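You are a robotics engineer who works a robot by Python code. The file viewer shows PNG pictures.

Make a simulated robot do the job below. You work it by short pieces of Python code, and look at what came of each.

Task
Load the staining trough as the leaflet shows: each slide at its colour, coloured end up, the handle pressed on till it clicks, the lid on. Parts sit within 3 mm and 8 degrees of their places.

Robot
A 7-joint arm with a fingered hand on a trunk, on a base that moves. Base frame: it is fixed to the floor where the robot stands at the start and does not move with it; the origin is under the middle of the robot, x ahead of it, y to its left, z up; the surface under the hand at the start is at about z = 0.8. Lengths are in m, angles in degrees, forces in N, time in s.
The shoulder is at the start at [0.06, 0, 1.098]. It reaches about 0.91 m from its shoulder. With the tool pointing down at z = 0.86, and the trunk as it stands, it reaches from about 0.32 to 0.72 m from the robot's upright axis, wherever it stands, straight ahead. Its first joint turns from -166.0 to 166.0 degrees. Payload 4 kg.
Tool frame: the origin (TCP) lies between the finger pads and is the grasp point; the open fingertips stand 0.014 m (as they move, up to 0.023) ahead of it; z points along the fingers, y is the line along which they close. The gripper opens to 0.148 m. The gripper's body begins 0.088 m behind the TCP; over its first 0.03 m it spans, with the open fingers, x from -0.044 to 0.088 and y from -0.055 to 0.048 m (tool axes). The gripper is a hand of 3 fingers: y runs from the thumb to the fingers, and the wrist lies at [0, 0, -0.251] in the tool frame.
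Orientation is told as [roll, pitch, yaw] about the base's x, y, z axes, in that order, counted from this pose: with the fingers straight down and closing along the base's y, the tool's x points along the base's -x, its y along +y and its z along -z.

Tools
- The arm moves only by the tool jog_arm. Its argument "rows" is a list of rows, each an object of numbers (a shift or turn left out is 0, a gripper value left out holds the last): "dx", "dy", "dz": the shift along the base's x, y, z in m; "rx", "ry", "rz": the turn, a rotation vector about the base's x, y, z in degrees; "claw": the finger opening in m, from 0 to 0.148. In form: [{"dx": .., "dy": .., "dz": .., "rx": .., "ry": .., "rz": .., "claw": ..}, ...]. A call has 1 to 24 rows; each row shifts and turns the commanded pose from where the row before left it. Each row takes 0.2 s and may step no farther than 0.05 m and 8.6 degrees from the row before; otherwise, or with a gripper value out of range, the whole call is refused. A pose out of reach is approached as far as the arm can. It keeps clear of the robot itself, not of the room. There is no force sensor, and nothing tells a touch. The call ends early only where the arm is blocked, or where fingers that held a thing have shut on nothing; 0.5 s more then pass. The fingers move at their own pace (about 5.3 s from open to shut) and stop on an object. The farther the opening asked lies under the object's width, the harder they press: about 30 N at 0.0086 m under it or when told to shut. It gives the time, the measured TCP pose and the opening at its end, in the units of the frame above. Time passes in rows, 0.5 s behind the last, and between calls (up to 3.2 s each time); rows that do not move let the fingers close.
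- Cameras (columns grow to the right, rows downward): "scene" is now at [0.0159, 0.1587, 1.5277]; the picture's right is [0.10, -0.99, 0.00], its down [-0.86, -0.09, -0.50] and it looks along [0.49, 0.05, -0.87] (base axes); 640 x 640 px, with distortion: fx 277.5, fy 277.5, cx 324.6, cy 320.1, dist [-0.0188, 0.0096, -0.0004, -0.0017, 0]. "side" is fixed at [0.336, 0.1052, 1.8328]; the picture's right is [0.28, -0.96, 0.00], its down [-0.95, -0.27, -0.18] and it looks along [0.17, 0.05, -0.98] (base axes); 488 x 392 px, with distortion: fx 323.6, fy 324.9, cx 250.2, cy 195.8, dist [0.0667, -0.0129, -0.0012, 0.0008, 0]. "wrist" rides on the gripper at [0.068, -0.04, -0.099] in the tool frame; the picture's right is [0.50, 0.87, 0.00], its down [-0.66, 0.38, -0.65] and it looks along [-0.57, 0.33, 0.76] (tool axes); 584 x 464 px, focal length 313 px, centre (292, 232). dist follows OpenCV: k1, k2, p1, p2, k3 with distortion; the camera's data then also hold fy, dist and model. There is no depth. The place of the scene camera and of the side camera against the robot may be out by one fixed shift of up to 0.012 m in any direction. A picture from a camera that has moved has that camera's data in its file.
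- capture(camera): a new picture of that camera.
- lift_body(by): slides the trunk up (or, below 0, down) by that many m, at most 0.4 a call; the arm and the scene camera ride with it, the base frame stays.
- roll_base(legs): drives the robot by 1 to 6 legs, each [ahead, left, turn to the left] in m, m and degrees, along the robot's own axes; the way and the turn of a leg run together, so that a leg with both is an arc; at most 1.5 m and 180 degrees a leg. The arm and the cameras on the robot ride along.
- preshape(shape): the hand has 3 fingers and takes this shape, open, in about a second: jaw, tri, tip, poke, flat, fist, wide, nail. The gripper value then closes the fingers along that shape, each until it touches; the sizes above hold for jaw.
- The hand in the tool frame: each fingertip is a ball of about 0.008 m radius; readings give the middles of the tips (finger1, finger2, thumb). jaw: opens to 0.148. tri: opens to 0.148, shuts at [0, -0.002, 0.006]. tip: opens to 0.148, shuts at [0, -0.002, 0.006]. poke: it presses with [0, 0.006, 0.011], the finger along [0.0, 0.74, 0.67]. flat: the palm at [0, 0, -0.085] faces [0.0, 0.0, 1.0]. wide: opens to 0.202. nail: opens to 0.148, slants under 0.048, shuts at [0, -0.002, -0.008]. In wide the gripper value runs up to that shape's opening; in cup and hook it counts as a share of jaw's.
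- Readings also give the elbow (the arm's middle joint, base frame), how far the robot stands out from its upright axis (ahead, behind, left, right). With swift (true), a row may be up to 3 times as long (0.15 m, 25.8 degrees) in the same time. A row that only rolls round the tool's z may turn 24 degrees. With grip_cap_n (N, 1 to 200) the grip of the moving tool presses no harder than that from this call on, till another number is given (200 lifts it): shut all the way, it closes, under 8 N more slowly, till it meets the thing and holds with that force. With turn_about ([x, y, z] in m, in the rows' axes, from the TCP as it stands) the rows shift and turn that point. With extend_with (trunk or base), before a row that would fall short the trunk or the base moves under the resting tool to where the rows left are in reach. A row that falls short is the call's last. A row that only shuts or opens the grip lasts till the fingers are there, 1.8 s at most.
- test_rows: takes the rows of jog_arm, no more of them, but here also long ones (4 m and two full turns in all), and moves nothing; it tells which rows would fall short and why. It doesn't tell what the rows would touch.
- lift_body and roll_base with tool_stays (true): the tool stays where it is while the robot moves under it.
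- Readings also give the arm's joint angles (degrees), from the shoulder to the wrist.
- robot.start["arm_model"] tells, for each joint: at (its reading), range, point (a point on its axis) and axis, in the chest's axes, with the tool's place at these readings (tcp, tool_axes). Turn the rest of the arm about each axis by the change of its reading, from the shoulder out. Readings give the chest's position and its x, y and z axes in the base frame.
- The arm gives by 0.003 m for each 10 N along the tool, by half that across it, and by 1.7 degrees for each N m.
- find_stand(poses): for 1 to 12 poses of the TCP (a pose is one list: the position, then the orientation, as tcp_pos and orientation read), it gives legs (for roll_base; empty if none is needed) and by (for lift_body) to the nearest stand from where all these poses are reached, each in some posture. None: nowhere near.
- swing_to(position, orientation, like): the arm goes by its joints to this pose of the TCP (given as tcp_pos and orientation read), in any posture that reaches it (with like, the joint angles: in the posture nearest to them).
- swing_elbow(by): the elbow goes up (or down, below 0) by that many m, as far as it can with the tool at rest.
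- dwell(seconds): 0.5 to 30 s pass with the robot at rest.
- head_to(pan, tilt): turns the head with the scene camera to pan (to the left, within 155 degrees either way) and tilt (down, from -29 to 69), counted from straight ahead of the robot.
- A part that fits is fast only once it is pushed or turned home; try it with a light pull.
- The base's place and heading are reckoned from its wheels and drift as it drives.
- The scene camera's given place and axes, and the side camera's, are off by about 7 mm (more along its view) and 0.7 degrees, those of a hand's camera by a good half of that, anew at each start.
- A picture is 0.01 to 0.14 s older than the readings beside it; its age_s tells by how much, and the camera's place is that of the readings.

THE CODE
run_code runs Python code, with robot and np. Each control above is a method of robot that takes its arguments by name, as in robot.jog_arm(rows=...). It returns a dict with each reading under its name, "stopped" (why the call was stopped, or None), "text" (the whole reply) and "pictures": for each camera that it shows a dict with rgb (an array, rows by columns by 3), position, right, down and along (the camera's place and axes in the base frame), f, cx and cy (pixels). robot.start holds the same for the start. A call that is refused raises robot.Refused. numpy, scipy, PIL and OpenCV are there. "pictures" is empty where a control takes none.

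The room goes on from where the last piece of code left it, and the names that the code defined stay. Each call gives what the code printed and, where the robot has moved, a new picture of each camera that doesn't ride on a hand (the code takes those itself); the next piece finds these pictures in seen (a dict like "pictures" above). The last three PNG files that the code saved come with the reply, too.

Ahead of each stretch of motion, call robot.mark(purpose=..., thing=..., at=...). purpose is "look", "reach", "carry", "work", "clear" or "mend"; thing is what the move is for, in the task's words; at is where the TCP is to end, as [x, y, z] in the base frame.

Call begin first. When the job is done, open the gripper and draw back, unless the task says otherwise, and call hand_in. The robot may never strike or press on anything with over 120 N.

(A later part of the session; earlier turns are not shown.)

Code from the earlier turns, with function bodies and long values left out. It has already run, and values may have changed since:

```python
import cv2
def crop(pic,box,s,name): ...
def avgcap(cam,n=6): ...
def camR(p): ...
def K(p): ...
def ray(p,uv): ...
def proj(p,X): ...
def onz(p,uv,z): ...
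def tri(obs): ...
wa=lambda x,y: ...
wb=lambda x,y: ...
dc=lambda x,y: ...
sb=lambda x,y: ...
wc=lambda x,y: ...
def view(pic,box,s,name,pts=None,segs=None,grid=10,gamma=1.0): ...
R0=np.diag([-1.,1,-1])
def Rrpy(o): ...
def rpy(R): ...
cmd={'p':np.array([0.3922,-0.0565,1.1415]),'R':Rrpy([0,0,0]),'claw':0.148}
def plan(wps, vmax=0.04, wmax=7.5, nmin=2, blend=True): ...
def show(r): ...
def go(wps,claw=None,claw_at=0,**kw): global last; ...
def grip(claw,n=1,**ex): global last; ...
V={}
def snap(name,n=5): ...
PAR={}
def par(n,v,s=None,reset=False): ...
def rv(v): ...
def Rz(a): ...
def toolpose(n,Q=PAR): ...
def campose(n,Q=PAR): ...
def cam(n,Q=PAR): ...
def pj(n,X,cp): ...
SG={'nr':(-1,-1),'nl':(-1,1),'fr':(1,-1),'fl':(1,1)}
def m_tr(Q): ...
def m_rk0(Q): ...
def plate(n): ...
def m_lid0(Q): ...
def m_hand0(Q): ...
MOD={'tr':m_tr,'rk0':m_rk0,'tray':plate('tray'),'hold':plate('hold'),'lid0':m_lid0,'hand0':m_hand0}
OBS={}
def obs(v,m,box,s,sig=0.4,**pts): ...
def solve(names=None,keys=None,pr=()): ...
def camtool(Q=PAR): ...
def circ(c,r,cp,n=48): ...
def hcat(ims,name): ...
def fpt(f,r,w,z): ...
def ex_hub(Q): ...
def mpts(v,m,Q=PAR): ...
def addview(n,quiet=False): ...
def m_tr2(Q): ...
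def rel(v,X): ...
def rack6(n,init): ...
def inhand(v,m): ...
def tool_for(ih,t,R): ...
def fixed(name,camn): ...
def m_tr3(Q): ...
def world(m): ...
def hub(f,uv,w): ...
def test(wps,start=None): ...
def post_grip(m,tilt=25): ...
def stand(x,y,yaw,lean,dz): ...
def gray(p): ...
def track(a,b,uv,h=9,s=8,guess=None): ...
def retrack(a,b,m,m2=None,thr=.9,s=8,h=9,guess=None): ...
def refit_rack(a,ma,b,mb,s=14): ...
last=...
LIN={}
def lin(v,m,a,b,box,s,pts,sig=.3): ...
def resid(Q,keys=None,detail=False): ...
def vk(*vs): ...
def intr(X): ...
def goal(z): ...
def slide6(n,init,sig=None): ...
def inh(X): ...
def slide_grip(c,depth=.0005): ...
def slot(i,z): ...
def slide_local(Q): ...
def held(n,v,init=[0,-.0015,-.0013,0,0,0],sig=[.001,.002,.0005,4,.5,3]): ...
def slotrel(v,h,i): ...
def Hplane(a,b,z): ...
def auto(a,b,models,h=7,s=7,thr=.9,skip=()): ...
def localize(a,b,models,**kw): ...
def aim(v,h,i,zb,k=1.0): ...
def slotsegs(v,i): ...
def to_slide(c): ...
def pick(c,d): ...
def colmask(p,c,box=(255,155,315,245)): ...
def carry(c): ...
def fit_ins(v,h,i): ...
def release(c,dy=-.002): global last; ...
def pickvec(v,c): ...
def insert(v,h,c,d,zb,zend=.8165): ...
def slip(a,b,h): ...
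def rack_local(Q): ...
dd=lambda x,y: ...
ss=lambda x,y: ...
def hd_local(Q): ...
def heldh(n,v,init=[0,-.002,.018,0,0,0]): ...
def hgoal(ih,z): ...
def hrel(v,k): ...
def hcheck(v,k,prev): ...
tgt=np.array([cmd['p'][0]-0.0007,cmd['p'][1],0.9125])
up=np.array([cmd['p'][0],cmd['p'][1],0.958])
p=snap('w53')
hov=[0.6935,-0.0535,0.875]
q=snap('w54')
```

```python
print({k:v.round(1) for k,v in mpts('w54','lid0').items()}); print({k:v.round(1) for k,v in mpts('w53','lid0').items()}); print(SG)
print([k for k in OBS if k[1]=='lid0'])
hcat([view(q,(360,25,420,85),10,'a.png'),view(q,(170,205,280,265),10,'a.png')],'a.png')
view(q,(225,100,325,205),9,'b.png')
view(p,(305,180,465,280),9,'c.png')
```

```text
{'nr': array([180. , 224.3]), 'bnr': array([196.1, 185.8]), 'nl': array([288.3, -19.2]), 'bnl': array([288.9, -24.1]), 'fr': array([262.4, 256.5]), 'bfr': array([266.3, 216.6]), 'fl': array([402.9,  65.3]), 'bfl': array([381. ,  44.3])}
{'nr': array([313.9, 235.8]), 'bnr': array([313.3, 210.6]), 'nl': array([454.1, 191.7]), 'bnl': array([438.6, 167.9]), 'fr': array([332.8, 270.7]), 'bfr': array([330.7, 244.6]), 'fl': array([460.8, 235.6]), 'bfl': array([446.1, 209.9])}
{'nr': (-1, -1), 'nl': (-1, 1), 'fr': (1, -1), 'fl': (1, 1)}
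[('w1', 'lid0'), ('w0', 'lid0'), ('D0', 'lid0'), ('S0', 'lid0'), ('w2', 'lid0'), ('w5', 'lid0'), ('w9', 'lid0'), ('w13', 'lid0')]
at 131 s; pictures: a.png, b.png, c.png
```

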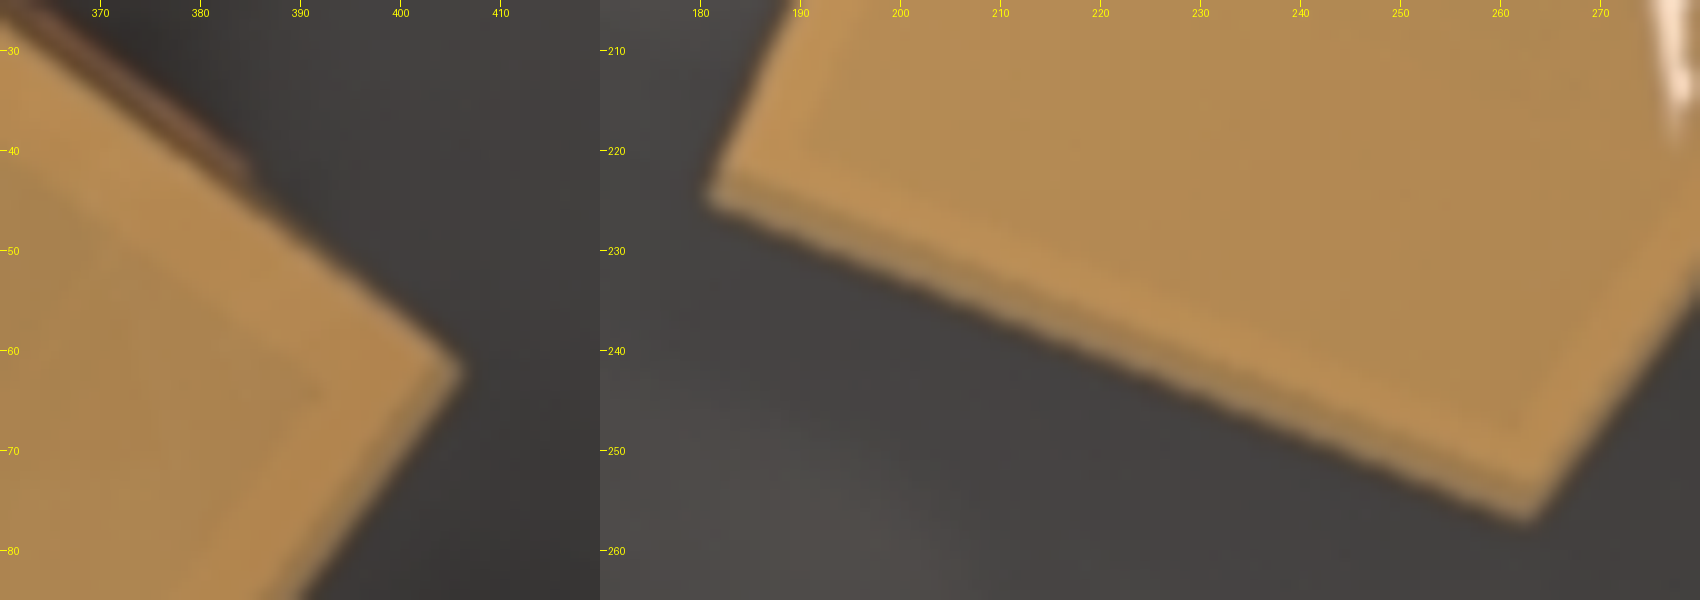

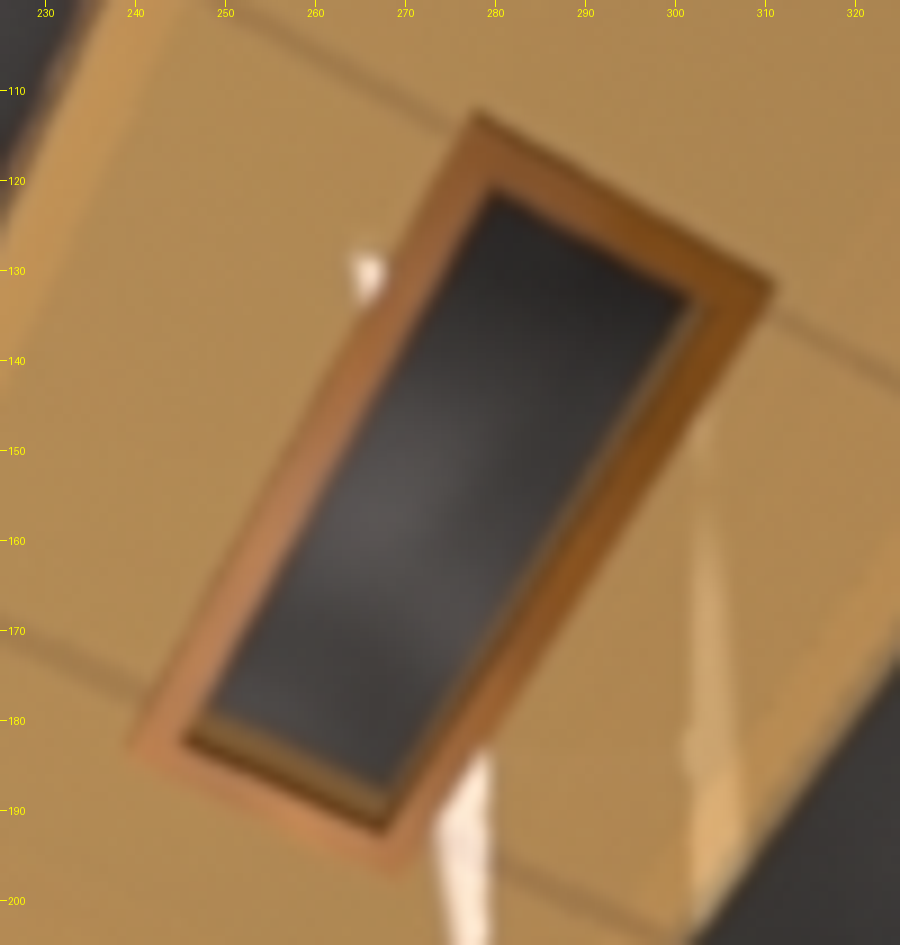

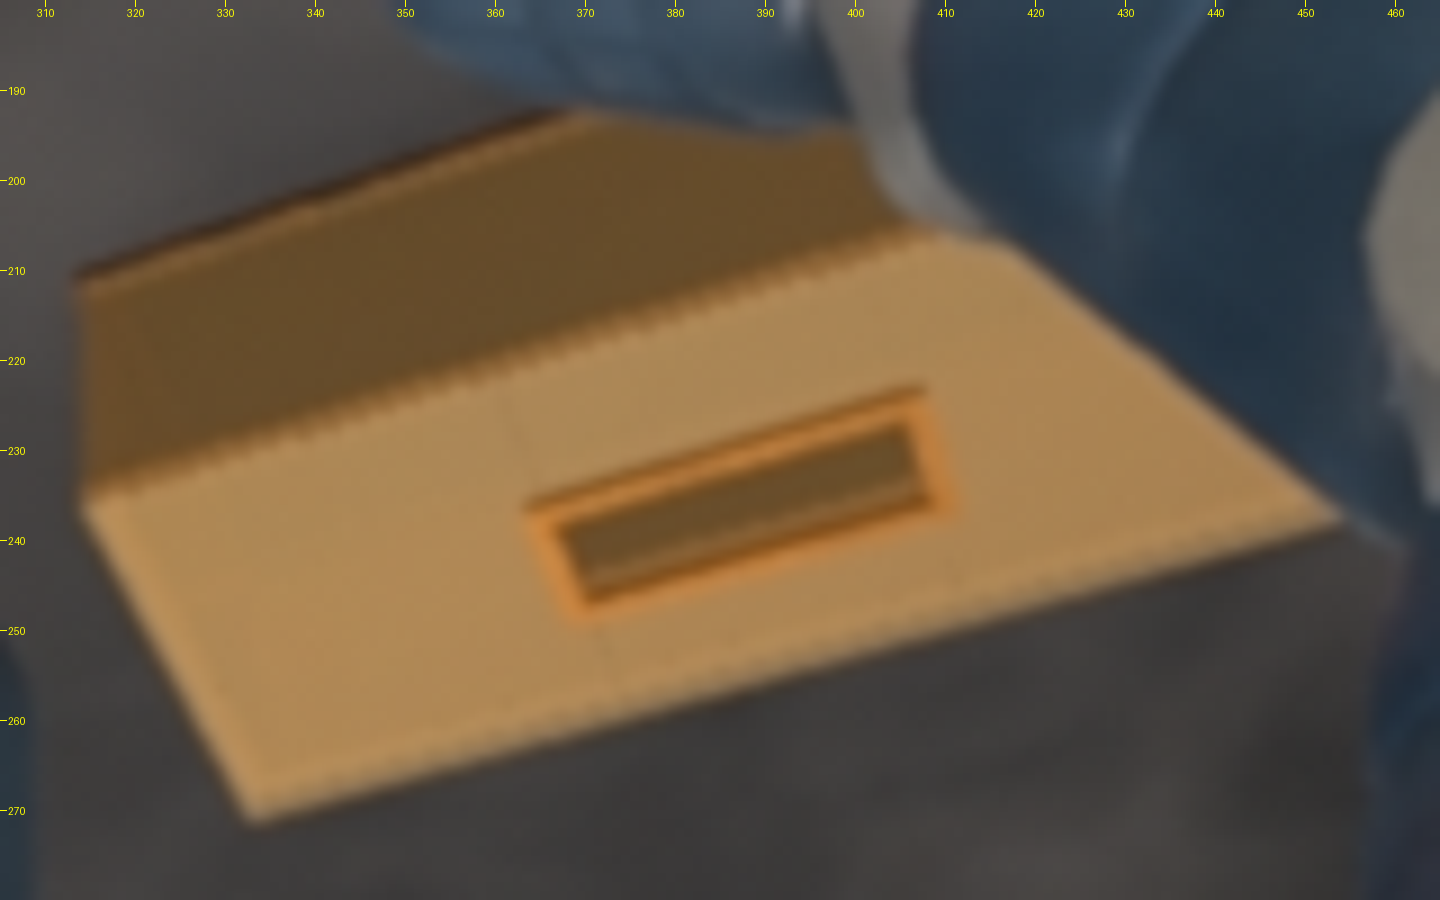

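```python
localize('w52','w53',['tr','tray'],skip=['inl','bnr'])
par('lid_s',[.006,.0165,.008,.0185,.001,0,0,0.0003],[.003,.003,.003,.003,.001,.0005,.0005,.0005],reset=True)
def lid_local(Q):
    b=Q['lid_d']; s=Q['lid_s']; d={}; H=b[2]-b[3]
    for k,(a,c) in SG.items():
        d[k]=[a*b[0],c*b[1],0]; d['b'+k]=[a*(b[0]+s[7]),c*(b[1]+s[7]),-H]
        d['s'+k]=[s[5]+a*s[0],s[6]+c*s[1],s[4]]; d['g'+k]=[s[5]+a*s[2],s[6]+c*s[3],s[4]]; d['u'+k]=[s[5]+a*s[2],s[6]+c*s[3],0]
    return d
def m_lid0(Q): t=Q['lid0']; return lid_local(Q),np.array([t[0],t[1],Q['lid_d'][2]]),Rz(t[2])
MOD['lid0']=m_lid0
obs('w54','lid0',(360,25),10,fl=(468,370),bfl=(252,160,1.0))
obs('w54','lid0',(170-60,205),10,nr=(702,205),fr=(1531,528))
obs('w54','lid0',(225,100),9,snl=(491,186),sfl=(716,308,.8),snr=(180,742),sfr=(386,839),unl=(473,106),ufl=(778,283),gnr=(122,747,.8),gfr=(398,884,.8))
obs('w53','lid0',(305,180),9,nr=(78,505),fr=(249,829),bnr=(72,272,.6),snr=(553,527),sfr=(587,609),snl=(908,419),sfl=(935,506),unr=(521,502),unl=(925,381),gfr=(570,631,.7),gfl=(960,513,.7))
ks=[k for k in OBS if k[1]=='lid0']
solve(names=['lid0','lid_d','lid_s','w54'],keys=ks,pr='all'); resid(PAR,ks,True)
print(inhand('w54','lid0')[0]*1e3, rpy(toolpose('w54')[1]), (toolpose('w54')[0]-cmd['p'])*1e3)
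print(PAR['tr'],PAR['tr_rim'],PAR['tr_led'])
```

```text
cost 2.5 14
cost 2.9 14
w53 [ 0.0006 -0.0011 -0.0006 -0.0079 -0.0556  0.001 ] [['bfl', 'lfl', 'ifl'], ['sfr']]
w53 tr rms 0.49 mean [ 0.08 -0.24] worst ifl [ 0.37 -0.98]
w53 tray rms 0.1 mean [0.15 0.02] worst sfr [0.15 0.02]
lid0 [  0.6845  -0.049  -32.6499] +- [0.0003 0.0001 0.1055]
lid_d [0.0251 0.0601 0.84   0.801 ] +- [0.0001 0.0002 0.0003 0.0003]
lid_s [0.0061 0.0173 0.0083 0.0195 0.0018 0.0002 0.0001 0.0002] +- [0.0001 0.0001 0.0001 0.0001 0.0003 0.0001 0.0001 0.0002]
w54 [-0.0008 -0.0014 -0.001   0.0341  0.0029 -0.026 ] +- [0.0003 0.0002 0.0004 0.0983 0.0977 0.088 ]
cost 47.0 126
w1 lid0 rms 0.37 mean [-0.16 -0.01] worst nr [-0.75  0.48]
w0 lid0 rms 0.72 mean [-0.88  0.34] worst fl [-1.27  0.36]
D0 lid0 rms 0.19 mean [ 0.01 -0.12] worst nr [ 0.11 -0.32]
S0 lid0 rms 0.14 mean [-0.06  0.06] worst fr [-0.28  0.08]
w2 lid0 rms 1.05 mean [-0.92  0.32] worst nr [-1.85  1.54]
w5 lid0 rms 0.54 mean [-0.12  0.43] worst fr [-0.75  0.84]
w9 lid0 rms 0.6 mean [0.38 0.7 ] worst bnl [0.68 0.71]
w13 lid0 rms 1.49 mean [-1.6   0.22] worst nr [-2.85  0.75]
w54 lid0 rms 0.45 mean [-0.03  0.1 ] worst gnr [0.34 1.23]
w53 lid0 rms 0.44 mean [ 0.09 -0.45] worst fr [ 0.18 -1.45]
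[ 1.8368 -9.8052 32.9942] [  -0.0521    0.125  -122.5896] [-1.7836 -2.4387 -1.9711]
[0.5528 0.0006 3.0074] [0.0212 0.0564 0.0177 0.0531 0.8707] [0.0256 0.0604 0.8623]
at 131 s; pictures: none, as the robot has not moved
```

```python
Rt=toolpose('w54')[1]
tgt=cmd['p']+Rt@np.array([0.0018,0.0005,0]); tgt[2]=0.834
robot.mark(purpose='reach',thing='lid',at=[float(x) for x in tgt])
go([(tgt,[0.05,-0.1,-122.75],0.014)],claw=0.088,claw_at=2)
q=snap('w55'); addview('w55')
view(q,(0,0,584,464),2,'a.png',grid=50,pts=list(mpts('w55','lid0').values()))
localize('w54','w55',['lid0'],skip=['bfl'])
print(inhand('w55','lid0')[0]*1e3, rpy(toolpose('w55')[1]), (toolpose('w55')[0]-cmd['p'])*1e3)
```

```text
stopped None t 132.4 tcp [0.6928, -0.0538, 0.8316] [-0.1, 0.1, -122.5] cmd [ 0.6949 -0.0523  0.834 ] [   0.05   -0.1  -122.75] open 0.0862 tips [[0.0429, 0.0245, 0.0057], [-0.0424, 0.025, 0.006], [0.0002, -0.0515, 0.0061]] q [-12.2, 76.0, -48.9, 46.8, 50.2, 72.6, 9.4] chest [-0.0006, 0.0002, 1.0987]
w55 cam in cmd tool [ 0.0644 -0.0392 -0.0977] first-last 1.62
w55 cam-cmd [-1.3 -3.2 -1.9] read-cmd [-2.1 -1.5 -2.4] [  -0.04    0.03 -122.52]
cost 47.4 20
cost 9.1 18
w55 [-0.0011 -0.0013 -0.0014  0.1072 -0.0397 -0.0976] [['fl', 'nr', 'fr', 'snl', 'unl', 'ufl']]
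w55 lid0 rms 0.42 mean [-0.03 -0.01] worst snl [-0.05  0.93]
[  0.2078 -10.2068  -8.5422] [  -0.0679    0.1439 -122.6207] [-1.945  -2.4341 -2.5071]
at 132 s; pictures: scene, side, a.png
```

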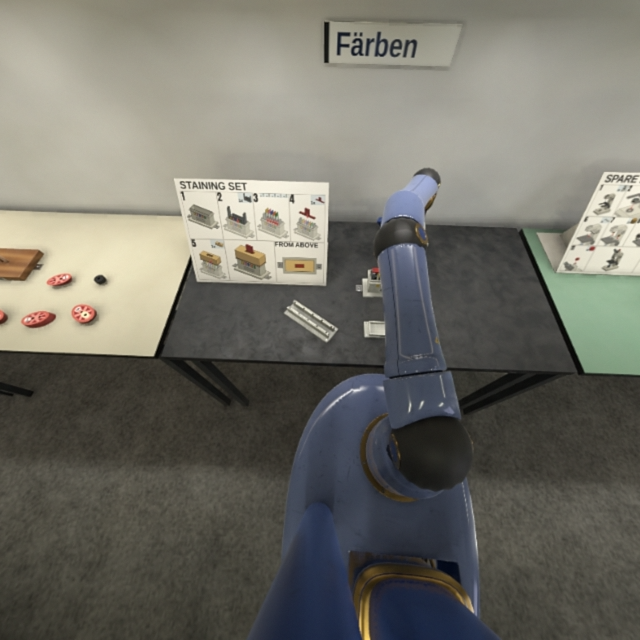

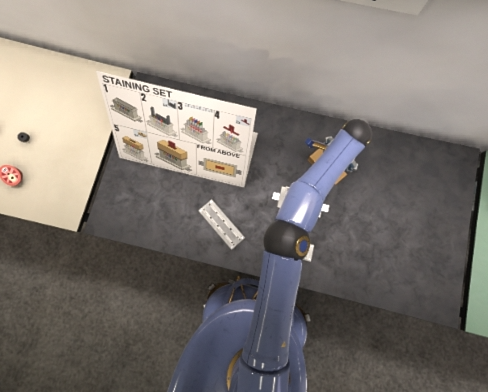

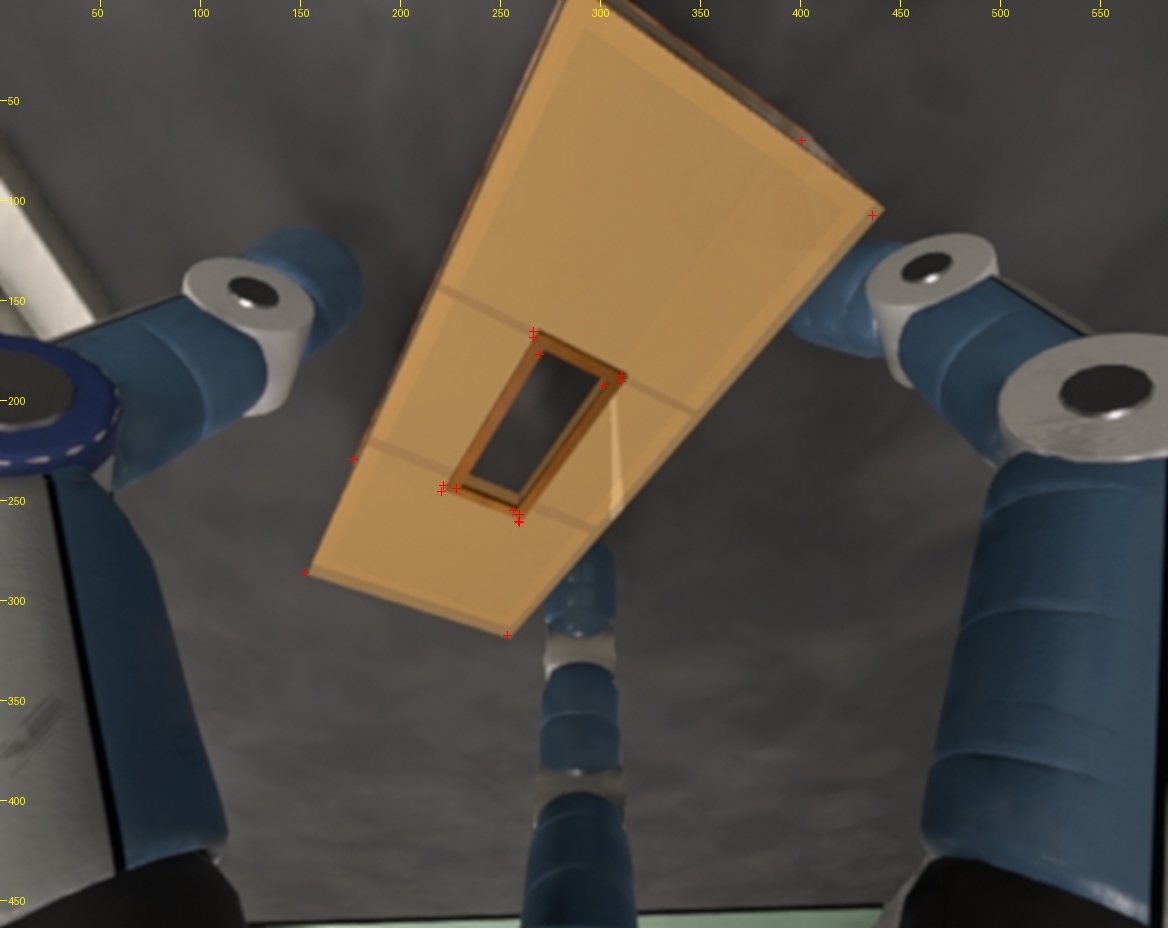

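```python
grip(0.0,1,grip_cap_n=15)
q=snap('w56'); addview('w56')
print(last['text'])
view(q,(0,0,584,464),2,'a.png',grid=50,pts=list(mpts('w55','lid0').values()))
```

```text
stopped None t 134.6 tcp [0.6928, -0.0538, 0.8317] [0.0, 0.1, -122.5] cmd [ 0.6949 -0.0523  0.834 ] [   0.05   -0.1  -122.75] open 0.0566 tips [[0.019, 0.0174, 0.0017], [-0.0156, 0.0172, 0.0017], [-0.0009, -0.0419, 0.0056]] q [-12.2, 76.0, -48.9, 46.9, 50.2, 72.5, 9.3] chest [-0.0006, 0.0002, 1.0987]
w56 cam in cmd tool [ 0.0645 -0.0392 -0.0978] first-last 5.07
w56 cam-cmd [-1.2 -3.1 -1.8] read-cmd [-2.1 -1.5 -2.3] [   0.01    0.04 -122.52]
time_s: 134.6
tcp_pos: [0.6928, -0.0538, 0.8317]
orientation: [0.0, 0.1, -122.5]
opening: 0.0566
shape: jaw
fingertips: [[0.019, 0.0174, 0.0017], [-0.0156, 0.0172, 0.0017], [-0.0009, -0.0419, 0.0056]]
joint angles: [-12.2, 76.0, -48.9, 46.9, 50.2, 72.5, 9.3]
elbow: [0.3888, 0.0419, 1.1595]
joints allow a turn about the tool's z of: [160.0, -200.0]
trunk travel left (down, up): [-0.533, 0.057]
robot x, y, heading: [-0.0031, 0.0011, -0.3]
stands out: [0.759, 0.285, 0.335, 0.261]
chest position: [-0.0006, 0.0002, 1.0987]
chest axes: [[1.0, 0.0, -0.0002], [0.0, 1.0, -0.0001], [0.0002, 0.0001, 1.0]]
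head pan, tilt: [5.8, 60.3]
at 135 s; pictures: scene, side, a.png
```

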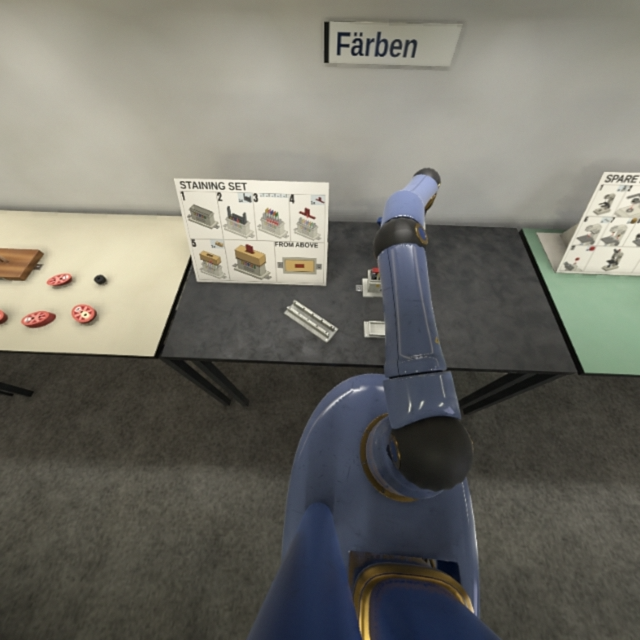

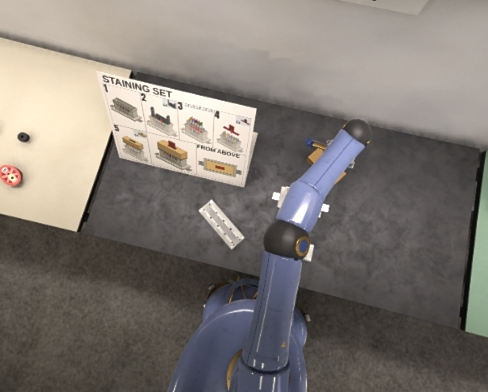

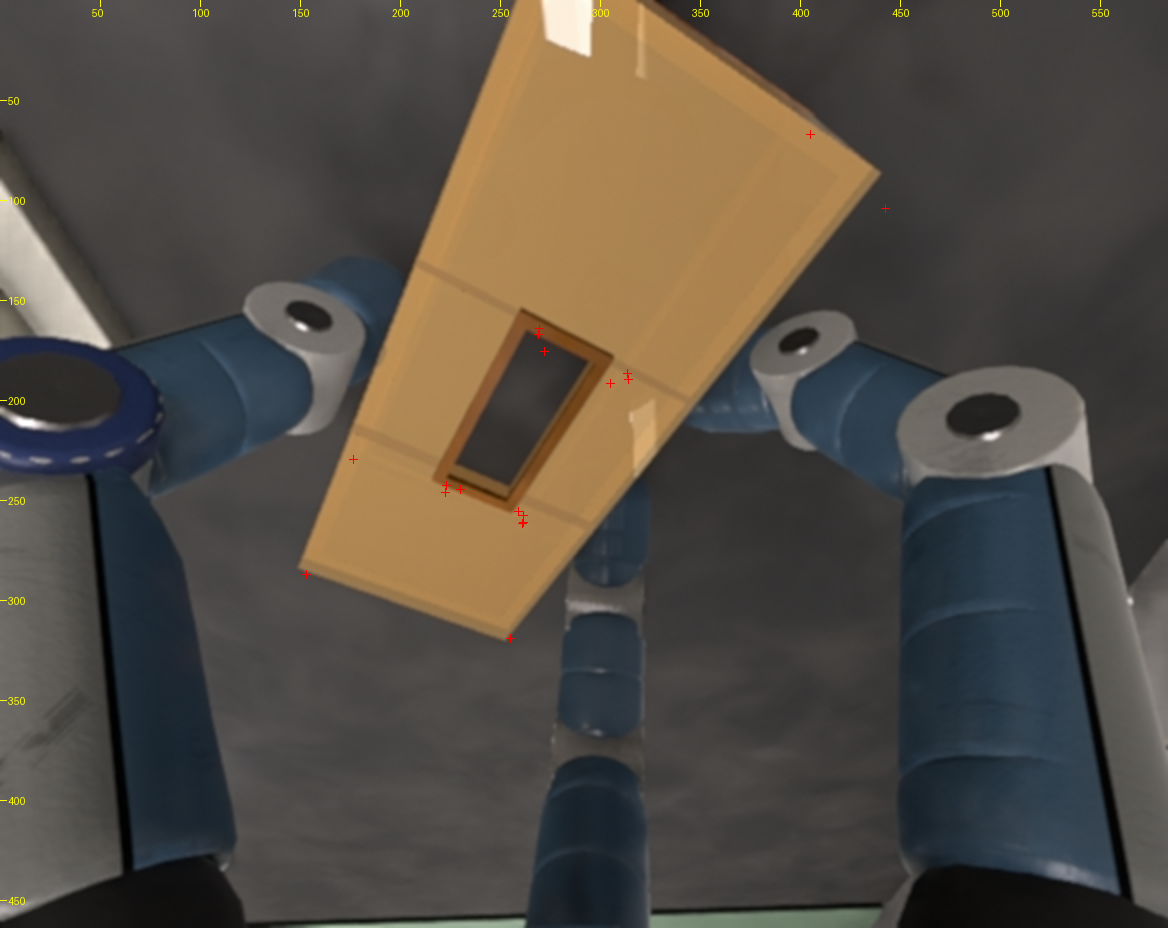

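```python
r=robot.capture(camera='wrist'); print({k:v for k,v in r.items() if k not in('pictures','text')})
q2=snap('w56b'); addview('w56b')
print(np.abs(gray(q2)/gray(q2).mean()-gray(q)/gray(q).mean()).mean())
hcat([view(q2,(395,50,455,110),10,'a.png'),view(q2,(140,265,265,325),10,'a.png')],'a.png')
view(q2,(210,145,315,265),8,'b.png')
view(q2,(0,0,584,464),2,'c.png',grid=50)
```

```text
{'stopped': None, 'taken': ''}
w56b cam in cmd tool [ 0.0645 -0.0392 -0.0978] first-last 6.56
w56b cam-cmd [-1.2 -3.1 -1.8] read-cmd [-2.1 -1.5 -2.3] [   0.01    0.04 -122.52]
0.0057111247
at 135 s; pictures: a.png, b.png, c.png
```

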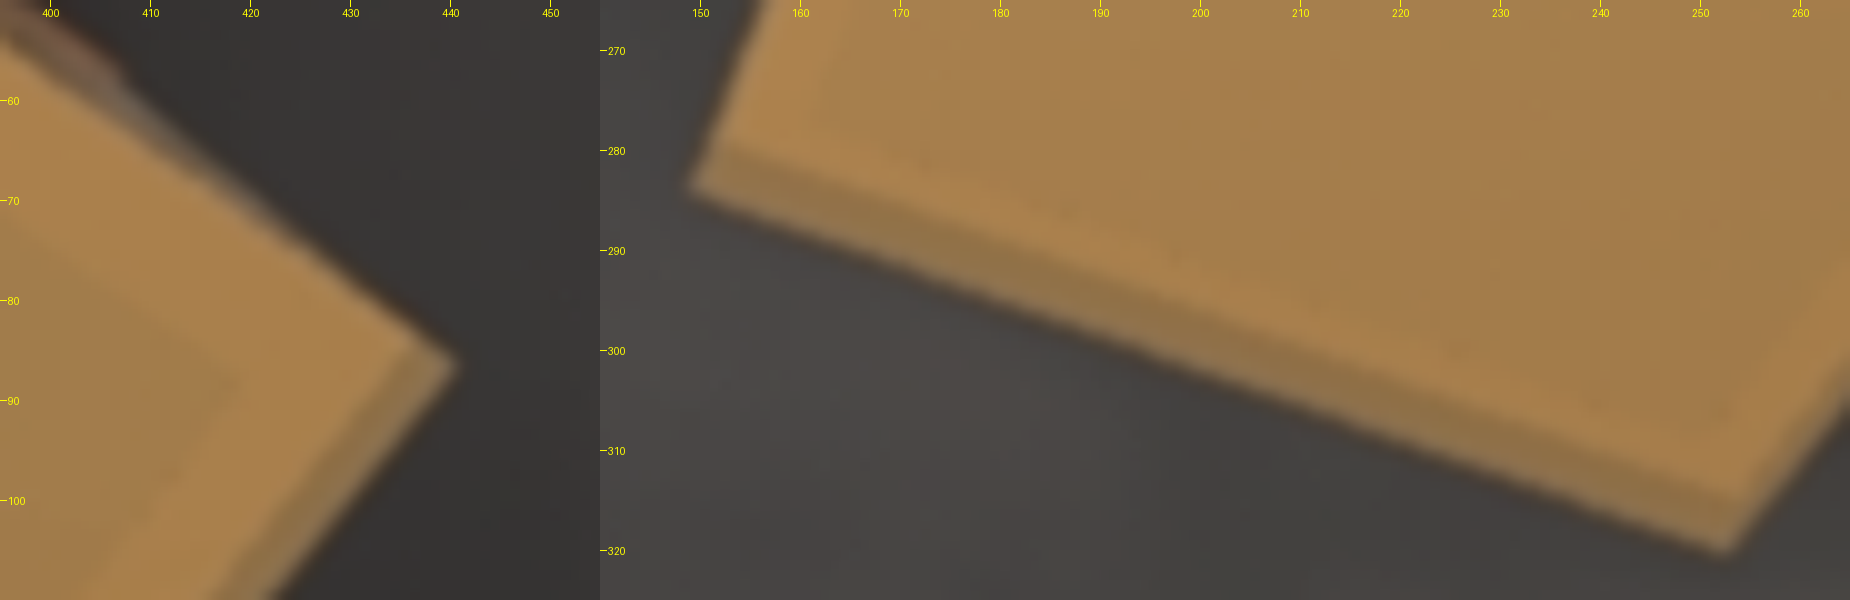

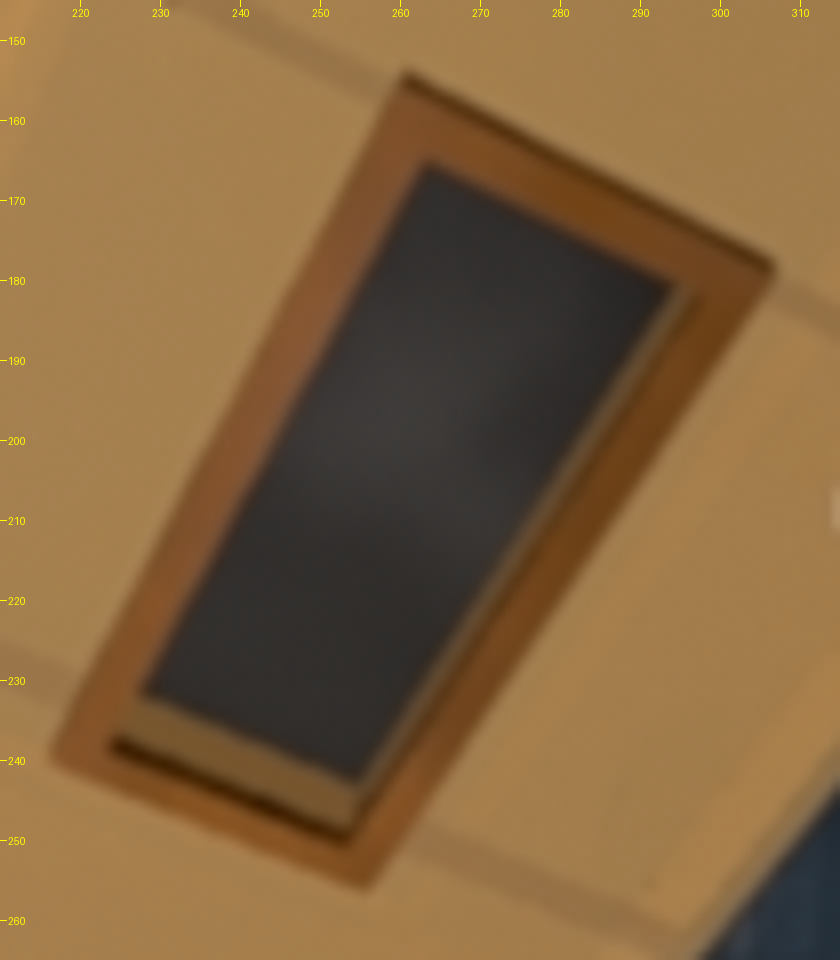

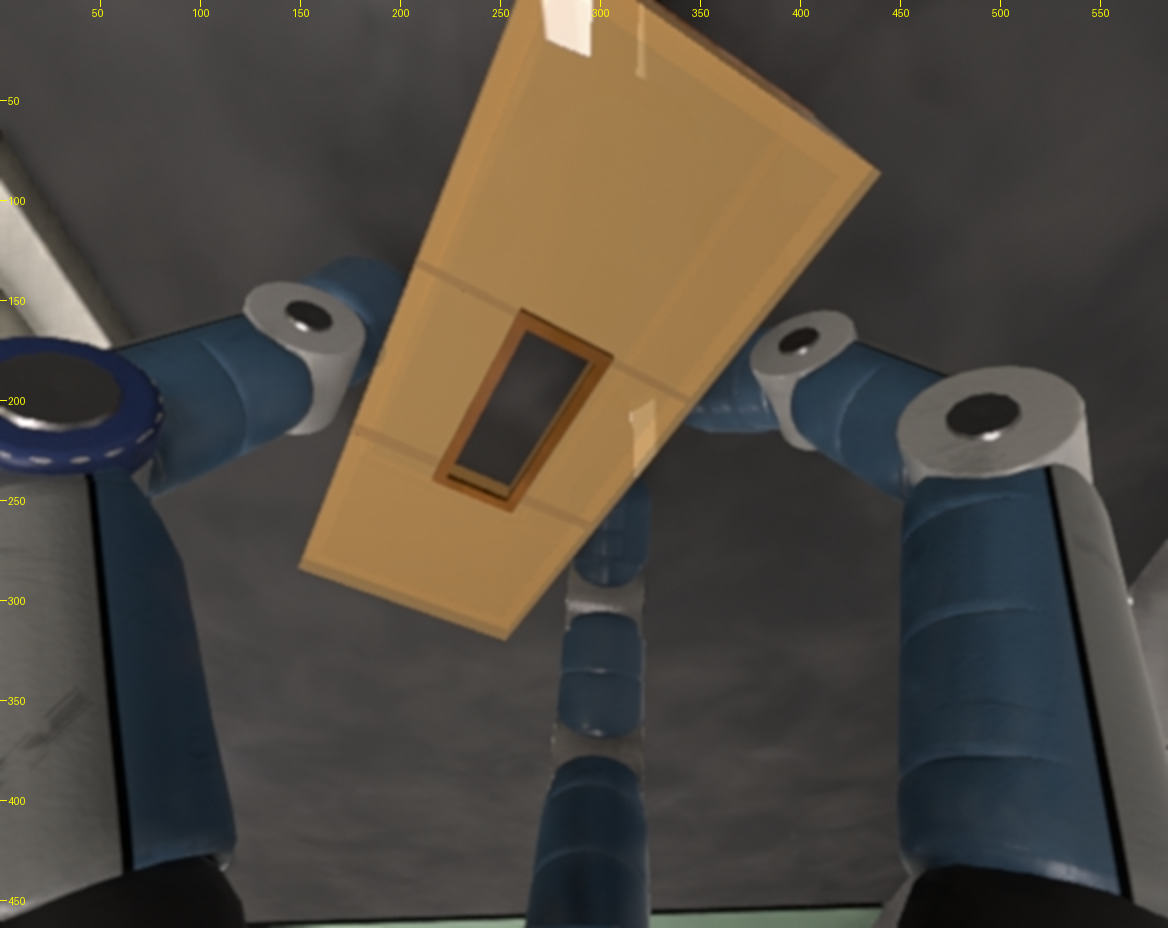

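```python
RL=R0@Rz(90)   # lid axes in the tool frame when square
def heldl(n,v,init=[0,-.012,-.01,0,0,0]):
    par(n,init,[.005,.005,.005,8,8,8],reset=True)
    def f(Q): t=Q[n]; pt,Rt=toolpose(v,Q); return lid_local(Q),pt+Rt@t[:3],Rt@RL@Rz(t[5])@rv([t[3],t[4],0])
    MOD[n]=f
print(inhand('w55','lid0')[1].round(2),RL.round(2))
heldl('l56','w56b')
obs('w56b','l56',(395,50),10,fl=(462,365),bfl=(126,72,1.0))
obs('w56b','l56',(140-60,265),10,nr=(684,191),fr=(1731,558))
obs('w56b','l56',(210,145),8,snl=(425,158),sfl=(706,297,.8),snr=(106,750),sfr=(348,851),unl=(404,68),ufl=(778,262),gnr=(46,761),gfr=(369,895))
solve(names=['l56'],keys=[('w56b','l56')],pr='all'); resid(PAR,[('w56b','l56')],True)
W=world('l56'); print({k:W[k].round(4) for k in ['bnr','bnl','bfr','bfl']})
# subpixel outline
def edgepts(v,m,a,b,fr=(.05,.95),n=14,w=4,chan=lambda f:f[...,0]-f[...,2]):
    M=mpts(v,m); A,B_=M[a],M[b]; c=np.mean([M[k] for k in SG],0); d=(B_-A)/np.linalg.norm(B_-A); nn=np.array([-d[1],d[0]])
    if nn@(A-c)<0: nn=-nn
    I=chan(V[v]['fl']).astype(np.float32); out=[]
    for t in np.linspace(*fr,n):
        q0=A+(B_-A)*t
        if not(6<q0[0]<578 and 6<q0[1]<458): continue
        s=np.arange(-w,w+.01,.1); G=q0[None,None]+s[None,:,None]*nn+np.arange(-2,3)[:,None,None]*d
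        pr=cv2.remap(I,(G-.5).astype(np.float32),None,cv2.INTER_CUBIC).mean(0); g=-np.gradient(pr); g=np.convolve(g,np.ones(7)/7,'same'); i=g.argmax()
        if g[i]>.8 and 3<i<len(s)-4: out.append(q0+s[i]*nn)
    return np.array(out)
def lidlines(v,m):
    LIN[(v,m)]=[]
    for a,b,fr in [('nr','nl',(.05,.9)),('fr','fl',(.05,.95)),('nr','fr',(.08,.92))]:
        u=edgepts(v,m,a,b,fr,n=10,chan=lambda f:f@np.array([.3,.59,.11]))
        if len(u): LIN[(v,m)].append((a,b,u,.5))
for v,m in [('w56b','l56'),('w55','lid0'),('w54','lid0')]:
    lidlines(v,m); resid(PAR,[(v,m)],True)
ks=[k for k in OBS if k[1]=='lid0']+[('w56b','l56')]
solve(names=['lid0','lid_d','lid_s','w54','w55','l56'],keys=ks,pr='all'); resid(PAR,ks[-4:],True)
PAR['w56b']=PAR['w55'].copy()
W=world('l56'); print({k:W[k].round(4) for k in ['bnr','bnl','bfr','bfl']})
```

```text
[[-0.  1.  0.]
 [ 1.  0. -0.]
 [-0.  0. -1.]] [[-0.  1.  0.]
 [ 1.  0.  0.]
 [ 0.  0. -1.]]
l56 [ 0.0028 -0.0141 -0.0098 -0.6776 -3.7218  1.3502] +- [0.0001 0.0001 0.0001 0.1382 0.2882 0.0803]
cost 4.9 30
w56b l56 rms 0.31 mean [-0.08  0.01] worst bfl [-0.85 -0.06]
{'bnr': array([ 0.6329, -0.0837,  0.8029]), 'bnl': array([0.6954, 0.0194, 0.8015]), 'bfr': array([ 0.676 , -0.1098,  0.8061]), 'bfl': array([ 0.7384, -0.0066,  0.8048])}
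w56b l56 rms 0.31 mean [-0.08  0.01] worst bfl [-0.85 -0.06]
w56b l56 nr nl 1.56 0.5
w56b l56 fr fl -0.13 0.09
w56b l56 nr fr 0.24 0.21
w55 lid0 rms 0.42 mean [-0.03 -0.01] worst snl [-0.05  0.93]
w55 lid0 nr nl 1.52 0.65
w55 lid0 fr fl -0.26 0.07
w55 lid0 nr fr 0.07 0.1
w54 lid0 rms 0.45 mean [-0.03  0.1 ] worst gnr [0.34 1.23]
w54 lid0 nr nl 0.8 0.85
w54 lid0 fr fl 0.03 0.05
w54 lid0 nr fr 0.29 0.07
lid0 [  0.6845  -0.049  -32.7031] +- [0.0003 0.0001 0.0726]
lid_d [0.0249 0.0602 0.8402 0.801 ] +- [0.0001 0.0001 0.0003 0.0003]
lid_s [0.0062 0.0174 0.0083 0.0195 0.0017 0.     0.0001 0.0003] +- [0.0001 0.0001 0.0001 0.0001 0.0002 0.0001 0.0001 0.0001]
w54 [-0.0009 -0.0012 -0.0009  0.0607 -0.0232 -0.0225] +- [0.0003 0.0002 0.0003 0.0958 0.0934 0.0756]
w55 [-0.0011 -0.001  -0.0012  0.1588 -0.1056 -0.0187] +- [0.0003 0.0002 0.0003 0.1046 0.0973 0.074 ]
l56 [ 0.0027 -0.0138 -0.0098 -0.7408 -3.364   1.239 ] +- [0.0002 0.0001 0.0002 0.1048 0.2209 0.0597]
cost 70.9 262
w54 lid0 rms 0.34 mean [-0.02  0.1 ] worst gnr [0.23 0.99]
w53 lid0 rms 0.5 mean [ 0.09 -0.55] worst fr [ 0.06 -1.49]
w55 lid0 rms 0.29 mean [-0.05 -0.08] worst fr [-0.39 -0.44]
w56b l56 rms 0.29 mean [-0.05 -0.03] worst bfl [-1.01 -0.33]
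w56b l56 nr nl 0.06 0.15
w56b l56 fr fl -0.04 0.08
w56b l56 nr fr -0.04 0.09
w55 lid0 nr nl 0.04 0.18
w55 lid0 fr fl -0.09 0.11
w55 lid0 nr fr 0.02 0.08
w54 lid0 nr nl -0.16 0.87
w54 lid0 fr fl -0.01 0.09
w54 lid0 nr fr 0.04 0.06
{'bnr': array([ 0.6316, -0.0849,  0.8016]), 'bnl': array([0.6945, 0.0185, 0.8005]), 'bfr': array([ 0.6745, -0.111 ,  0.8045]), 'bfl': array([ 0.7374, -0.0076,  0.8034])}
at 135 s; pictures: none, as the robot has not moved
```

```python
ih=inhand('w56b','l56')
def lidtool(t,yaw): return tool_for(ih,t,Rz(yaw))
off=np.array([.001,.002,.002])
w=[([0.682,-0.047,0.875],-31,0.02),([0.655,-0.035,0.96],-20,0.035),([0.60,-0.013,0.992],-5,0.03),([0.556,0,0.985],3,0.025),([0.5528,0.0006,0.947],3,0.014)]
wps=[(lidtool(t,y)[0]+off,lidtool(t,y)[1],v) for t,y,v in w]
for a in wps: print(a[0],rpy(a[1]))
test([(a[0],a[1]) for a in wps])
fin=lidtool([0.5528,0.0006,0.9015],3)[0]
robot.mark(purpose='carry',thing='lid',at=[float(x) for x in fin])
go(wps)
q=snap('w57'); addview('w57'); heldl('l57','w57',list(PAR['l56']))
view(q,(0,0,584,464),2,'a.png',grid=50,pts=[mpts('w57','l57')[k] for k in ['nr','fr','fl','snl','snr']]+list(mpts('w57','tr').values())+list(mpts('w57','tray').values()))
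```

```text
[ 0.6928 -0.0543  0.8664] [  -3.3794    0.6675 -122.2587]
[ 0.6674 -0.0402  0.9514] [  -3.3794    0.6675 -111.2587]
[ 0.6139 -0.015   0.9834] [ -3.3794   0.6675 -96.2587]
[ 0.5703 -0.0002  0.9764] [ -3.3794   0.6675 -88.2587]
[0.5671 0.0004 0.9384] [ -3.3794   0.6675 -88.2587]
every row is in reach
fingertips at the last pose, as now bent (base frame): [[0.582, 0.018, 0.934], [0.583, -0.017, 0.934], [0.524, -0.002, 0.933]]
stopped None t 137.6 tcp [0.5661, -0.0003, 0.9347] [-3.4, 0.8, -88.2] cmd [0.5671 0.0004 0.9384] [ -3.38   0.67 -88.26] open 0.0568 tips [[0.0191, 0.0162, 0.0029], [-0.0167, 0.0156, 0.0031], [-0.0002, -0.0431, 0.0055]] q [-31.1, 48.1, -49.7, 87.4, 38.4, 66.6, -28.7] chest [-0.0006, 0.0003, 1.0984]
w57 cam in cmd tool [ 0.0671 -0.0392 -0.0963] first-last 1.52
w57 cam-cmd [ 0.1 -0.8 -3.4] read-cmd [-1.  -0.7 -3.7] [ -3.39   0.8  -88.25]
at 138 s; pictures: scene, side, a.png
```

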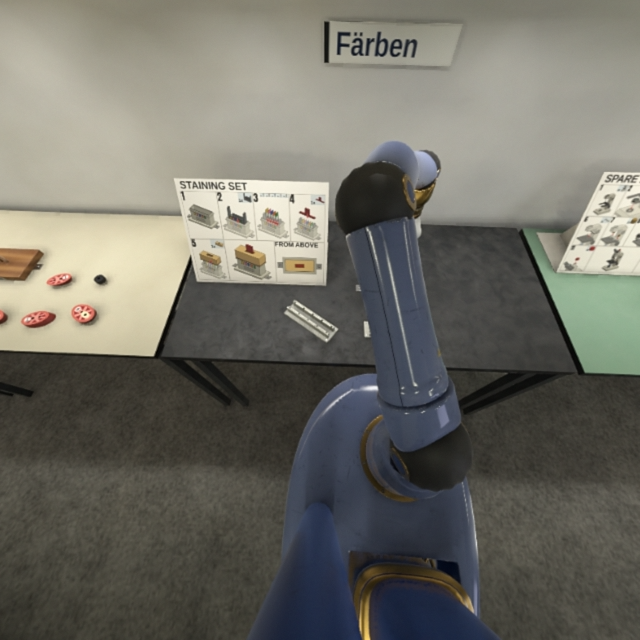

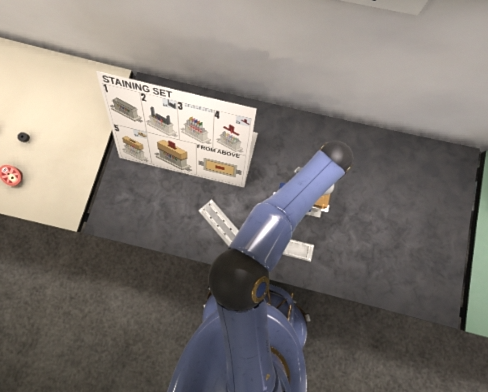

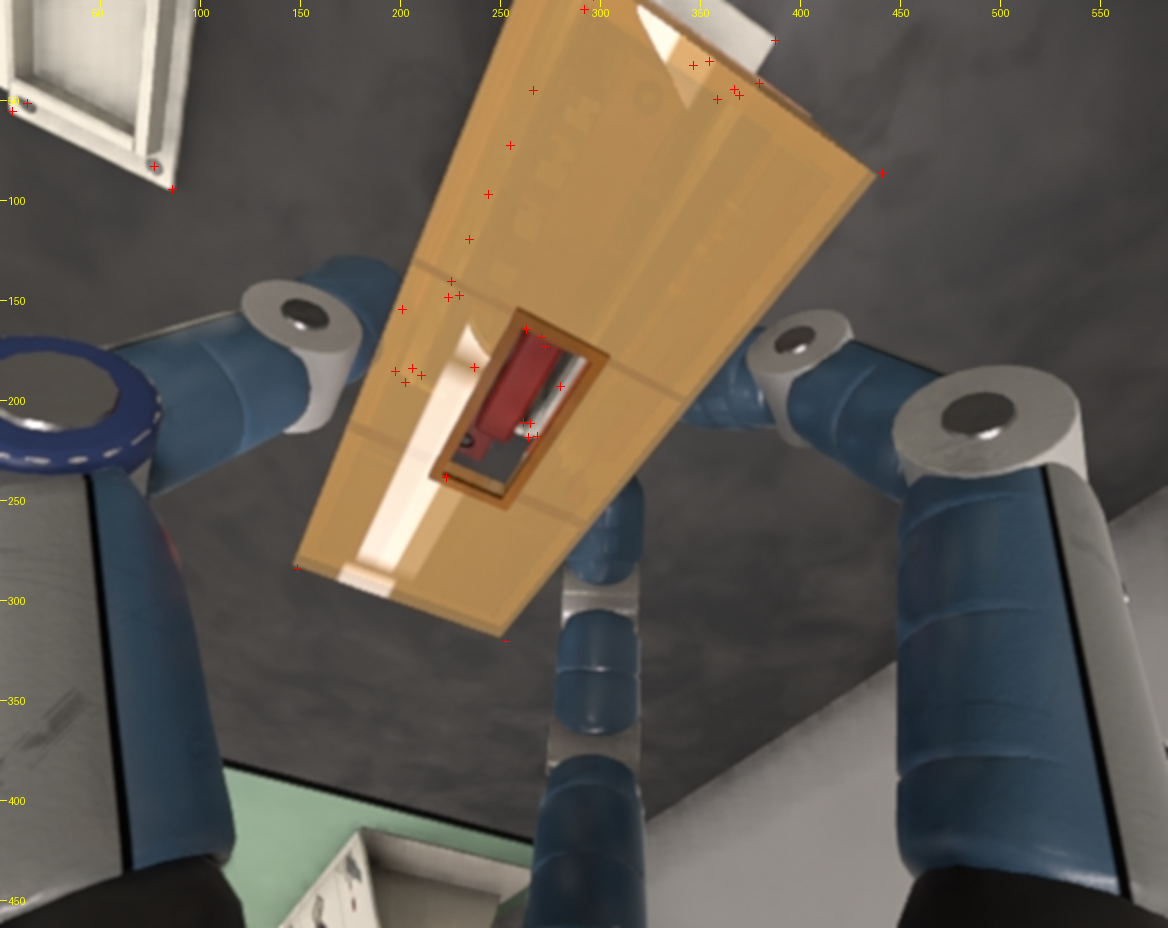

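```python
d_,t_,R_=MOD['k52'](PAR); print(t_)
HW=(t_.copy(),R_.copy())
par('hw',np.zeros(6),[.0005,.0005,.0003,.3,.3,.3],reset=True)
MOD['hw']=lambda Q:(hd_local(Q),HW[0]+Q['hw'][:3],rv(Q['hw'][3:])@HW[1])
print({k:v.round(4) for k,v in world('hw').items()})
hcat([view(V['w53'],(225,110,325,220),8,'a.png',pts=list(mpts('w53','hw').values())+[mpts('w53','tr')[k] for k in['ofr','ifr','onr','lfr']],gamma=.8),view(V['w53'],(300,0,400,110),8,'a.png',pts=list(mpts('w53','hw').values())+[mpts('w53','tr')[k] for k in['ofl','ifl','bfl','lfl']],gamma=.8)],'a.png')
view(q,(210,145,315,265),9,'b.png',gamma=.75)
hcat([view(q,(0,35,100,105),8,'c.png'),view(q,(360,0,450,100),8,'c.png')],'c.png')
print({k:v.round(1) for k,v in mpts('w57','hw').items()}); print({k:v.round(1) for k,v in mpts('w57','tr').items()});print({k:v.round(1) for k,v in mpts('w57','tray').items()})
```

```text
[0.5525 0.0005 0.8962]
{'hn': array([0.5499, 0.0484, 0.8963]), 'hf': array([ 0.5551, -0.0474,  0.8961]), 'bnr': array([0.5425, 0.0531, 0.8963]), 'tnr': array([0.5481, 0.0145, 0.9337]), 'unr': array([0.5482, 0.0146, 0.8962]), 'bnl': array([0.5568, 0.0538, 0.8964]), 'tnl': array([0.5551, 0.0149, 0.9337]), 'unl': array([0.5552, 0.015 , 0.8963]), 'bfr': array([ 0.5482, -0.0528,  0.896 ]), 'tfr': array([ 0.5496, -0.0141,  0.9336]), 'ufr': array([ 0.5498, -0.014 ,  0.8961]), 'bfl': array([ 0.5625, -0.052 ,  0.8961]), 'tfl': array([ 0.5566, -0.0137,  0.9336]), 'ufl': array([ 0.5568, -0.0136,  0.8962])}
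{'hn': array([321.7,  49.9]), 'hf': array([231.1, 219.7]), 'bnr': array([312.5,  25.8]), 'tnr': array([265.5, 157.5]), 'unr': array([275. , 120.6]), 'bnl': array([344.4,  47.2]), 'tnl': array([283. , 166.5]), 'unl': array([288.8, 128.2]), 'bfr': array([216.1, 220.7]), 'tfr': array([235.2, 214.1]), 'ufr': array([249.4, 170.4]), 'bfl': array([239.4, 230.8]), 'tfl': array([250.9, 221.1]), 'ufl': array([262. , 176.7])}
{'bnr': array([201.2, 154.8]), 'onr': array([203. , 191.1]), 'inr': array([210.9, 187.8]), 'wnr': array([224.2, 149. ]), 'bnl': array([283.4, -56. ]), 'onl': array([288.5,  -8.4]), 'inl': array([292.2,   4.7]), 'wnl': array([294.1, -11.6]), 'bfr': array([280.3, 193.3]), 'ofr': array([264. , 218.8]), 'ifr': array([261.8, 211.2]), 'wfr': array([272.6, 173.3]), 'bfl': array([387.5,  20.4]), 'ofl': array([369.9,  47.8]), 'ifl': array([358.8,  50. ]), 'wfl': array([354.5,  30.5]), 'c0': array([225.7, 140.6]), 'c1': array([234.6, 120. ]), 'c2': array([244.3,  97.4]), 'c3': array([255. ,  72.6]), 'c4': array([266.8,  45.3]), 'sr': array([237.5, 183.5]), 'sl': array([350. , -39.9]), 'lnr': array([198. , 185.9]), 'lwnr': array([206.4, 184.3]), 'lnl': array([284.9, -25.4]), 'lwnl': array([289.5,  -9. ]), 'lfr': array([268.6, 218.2]), 'lwfr': array([265.4, 211.5]), 'lfl': array([380. ,  41.5]), 'lwfl': array([367.3,  44.8]), 'gnr': array([229.7, 147.9]), 'gnl': array([296.5,  -1.7]), 'gfr': array([270.5, 168.6]), 'gfl': array([346.8,  33. ])}
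{'nr': array([ 6.3, 55.6]), 'snr': array([13.9, 51.8]), 'nl': array([  -5.9, -267.9]), 'snl': array([   7. , -237.4]), 'fr': array([86.4, 94.9]), 'sfr': array([77.4, 83.4]), 'fl': array([ 118.3, -176.8]), 'sfl': array([ 102. , -169.2])}
at 138 s; pictures: a.png, b.png, c.png
```

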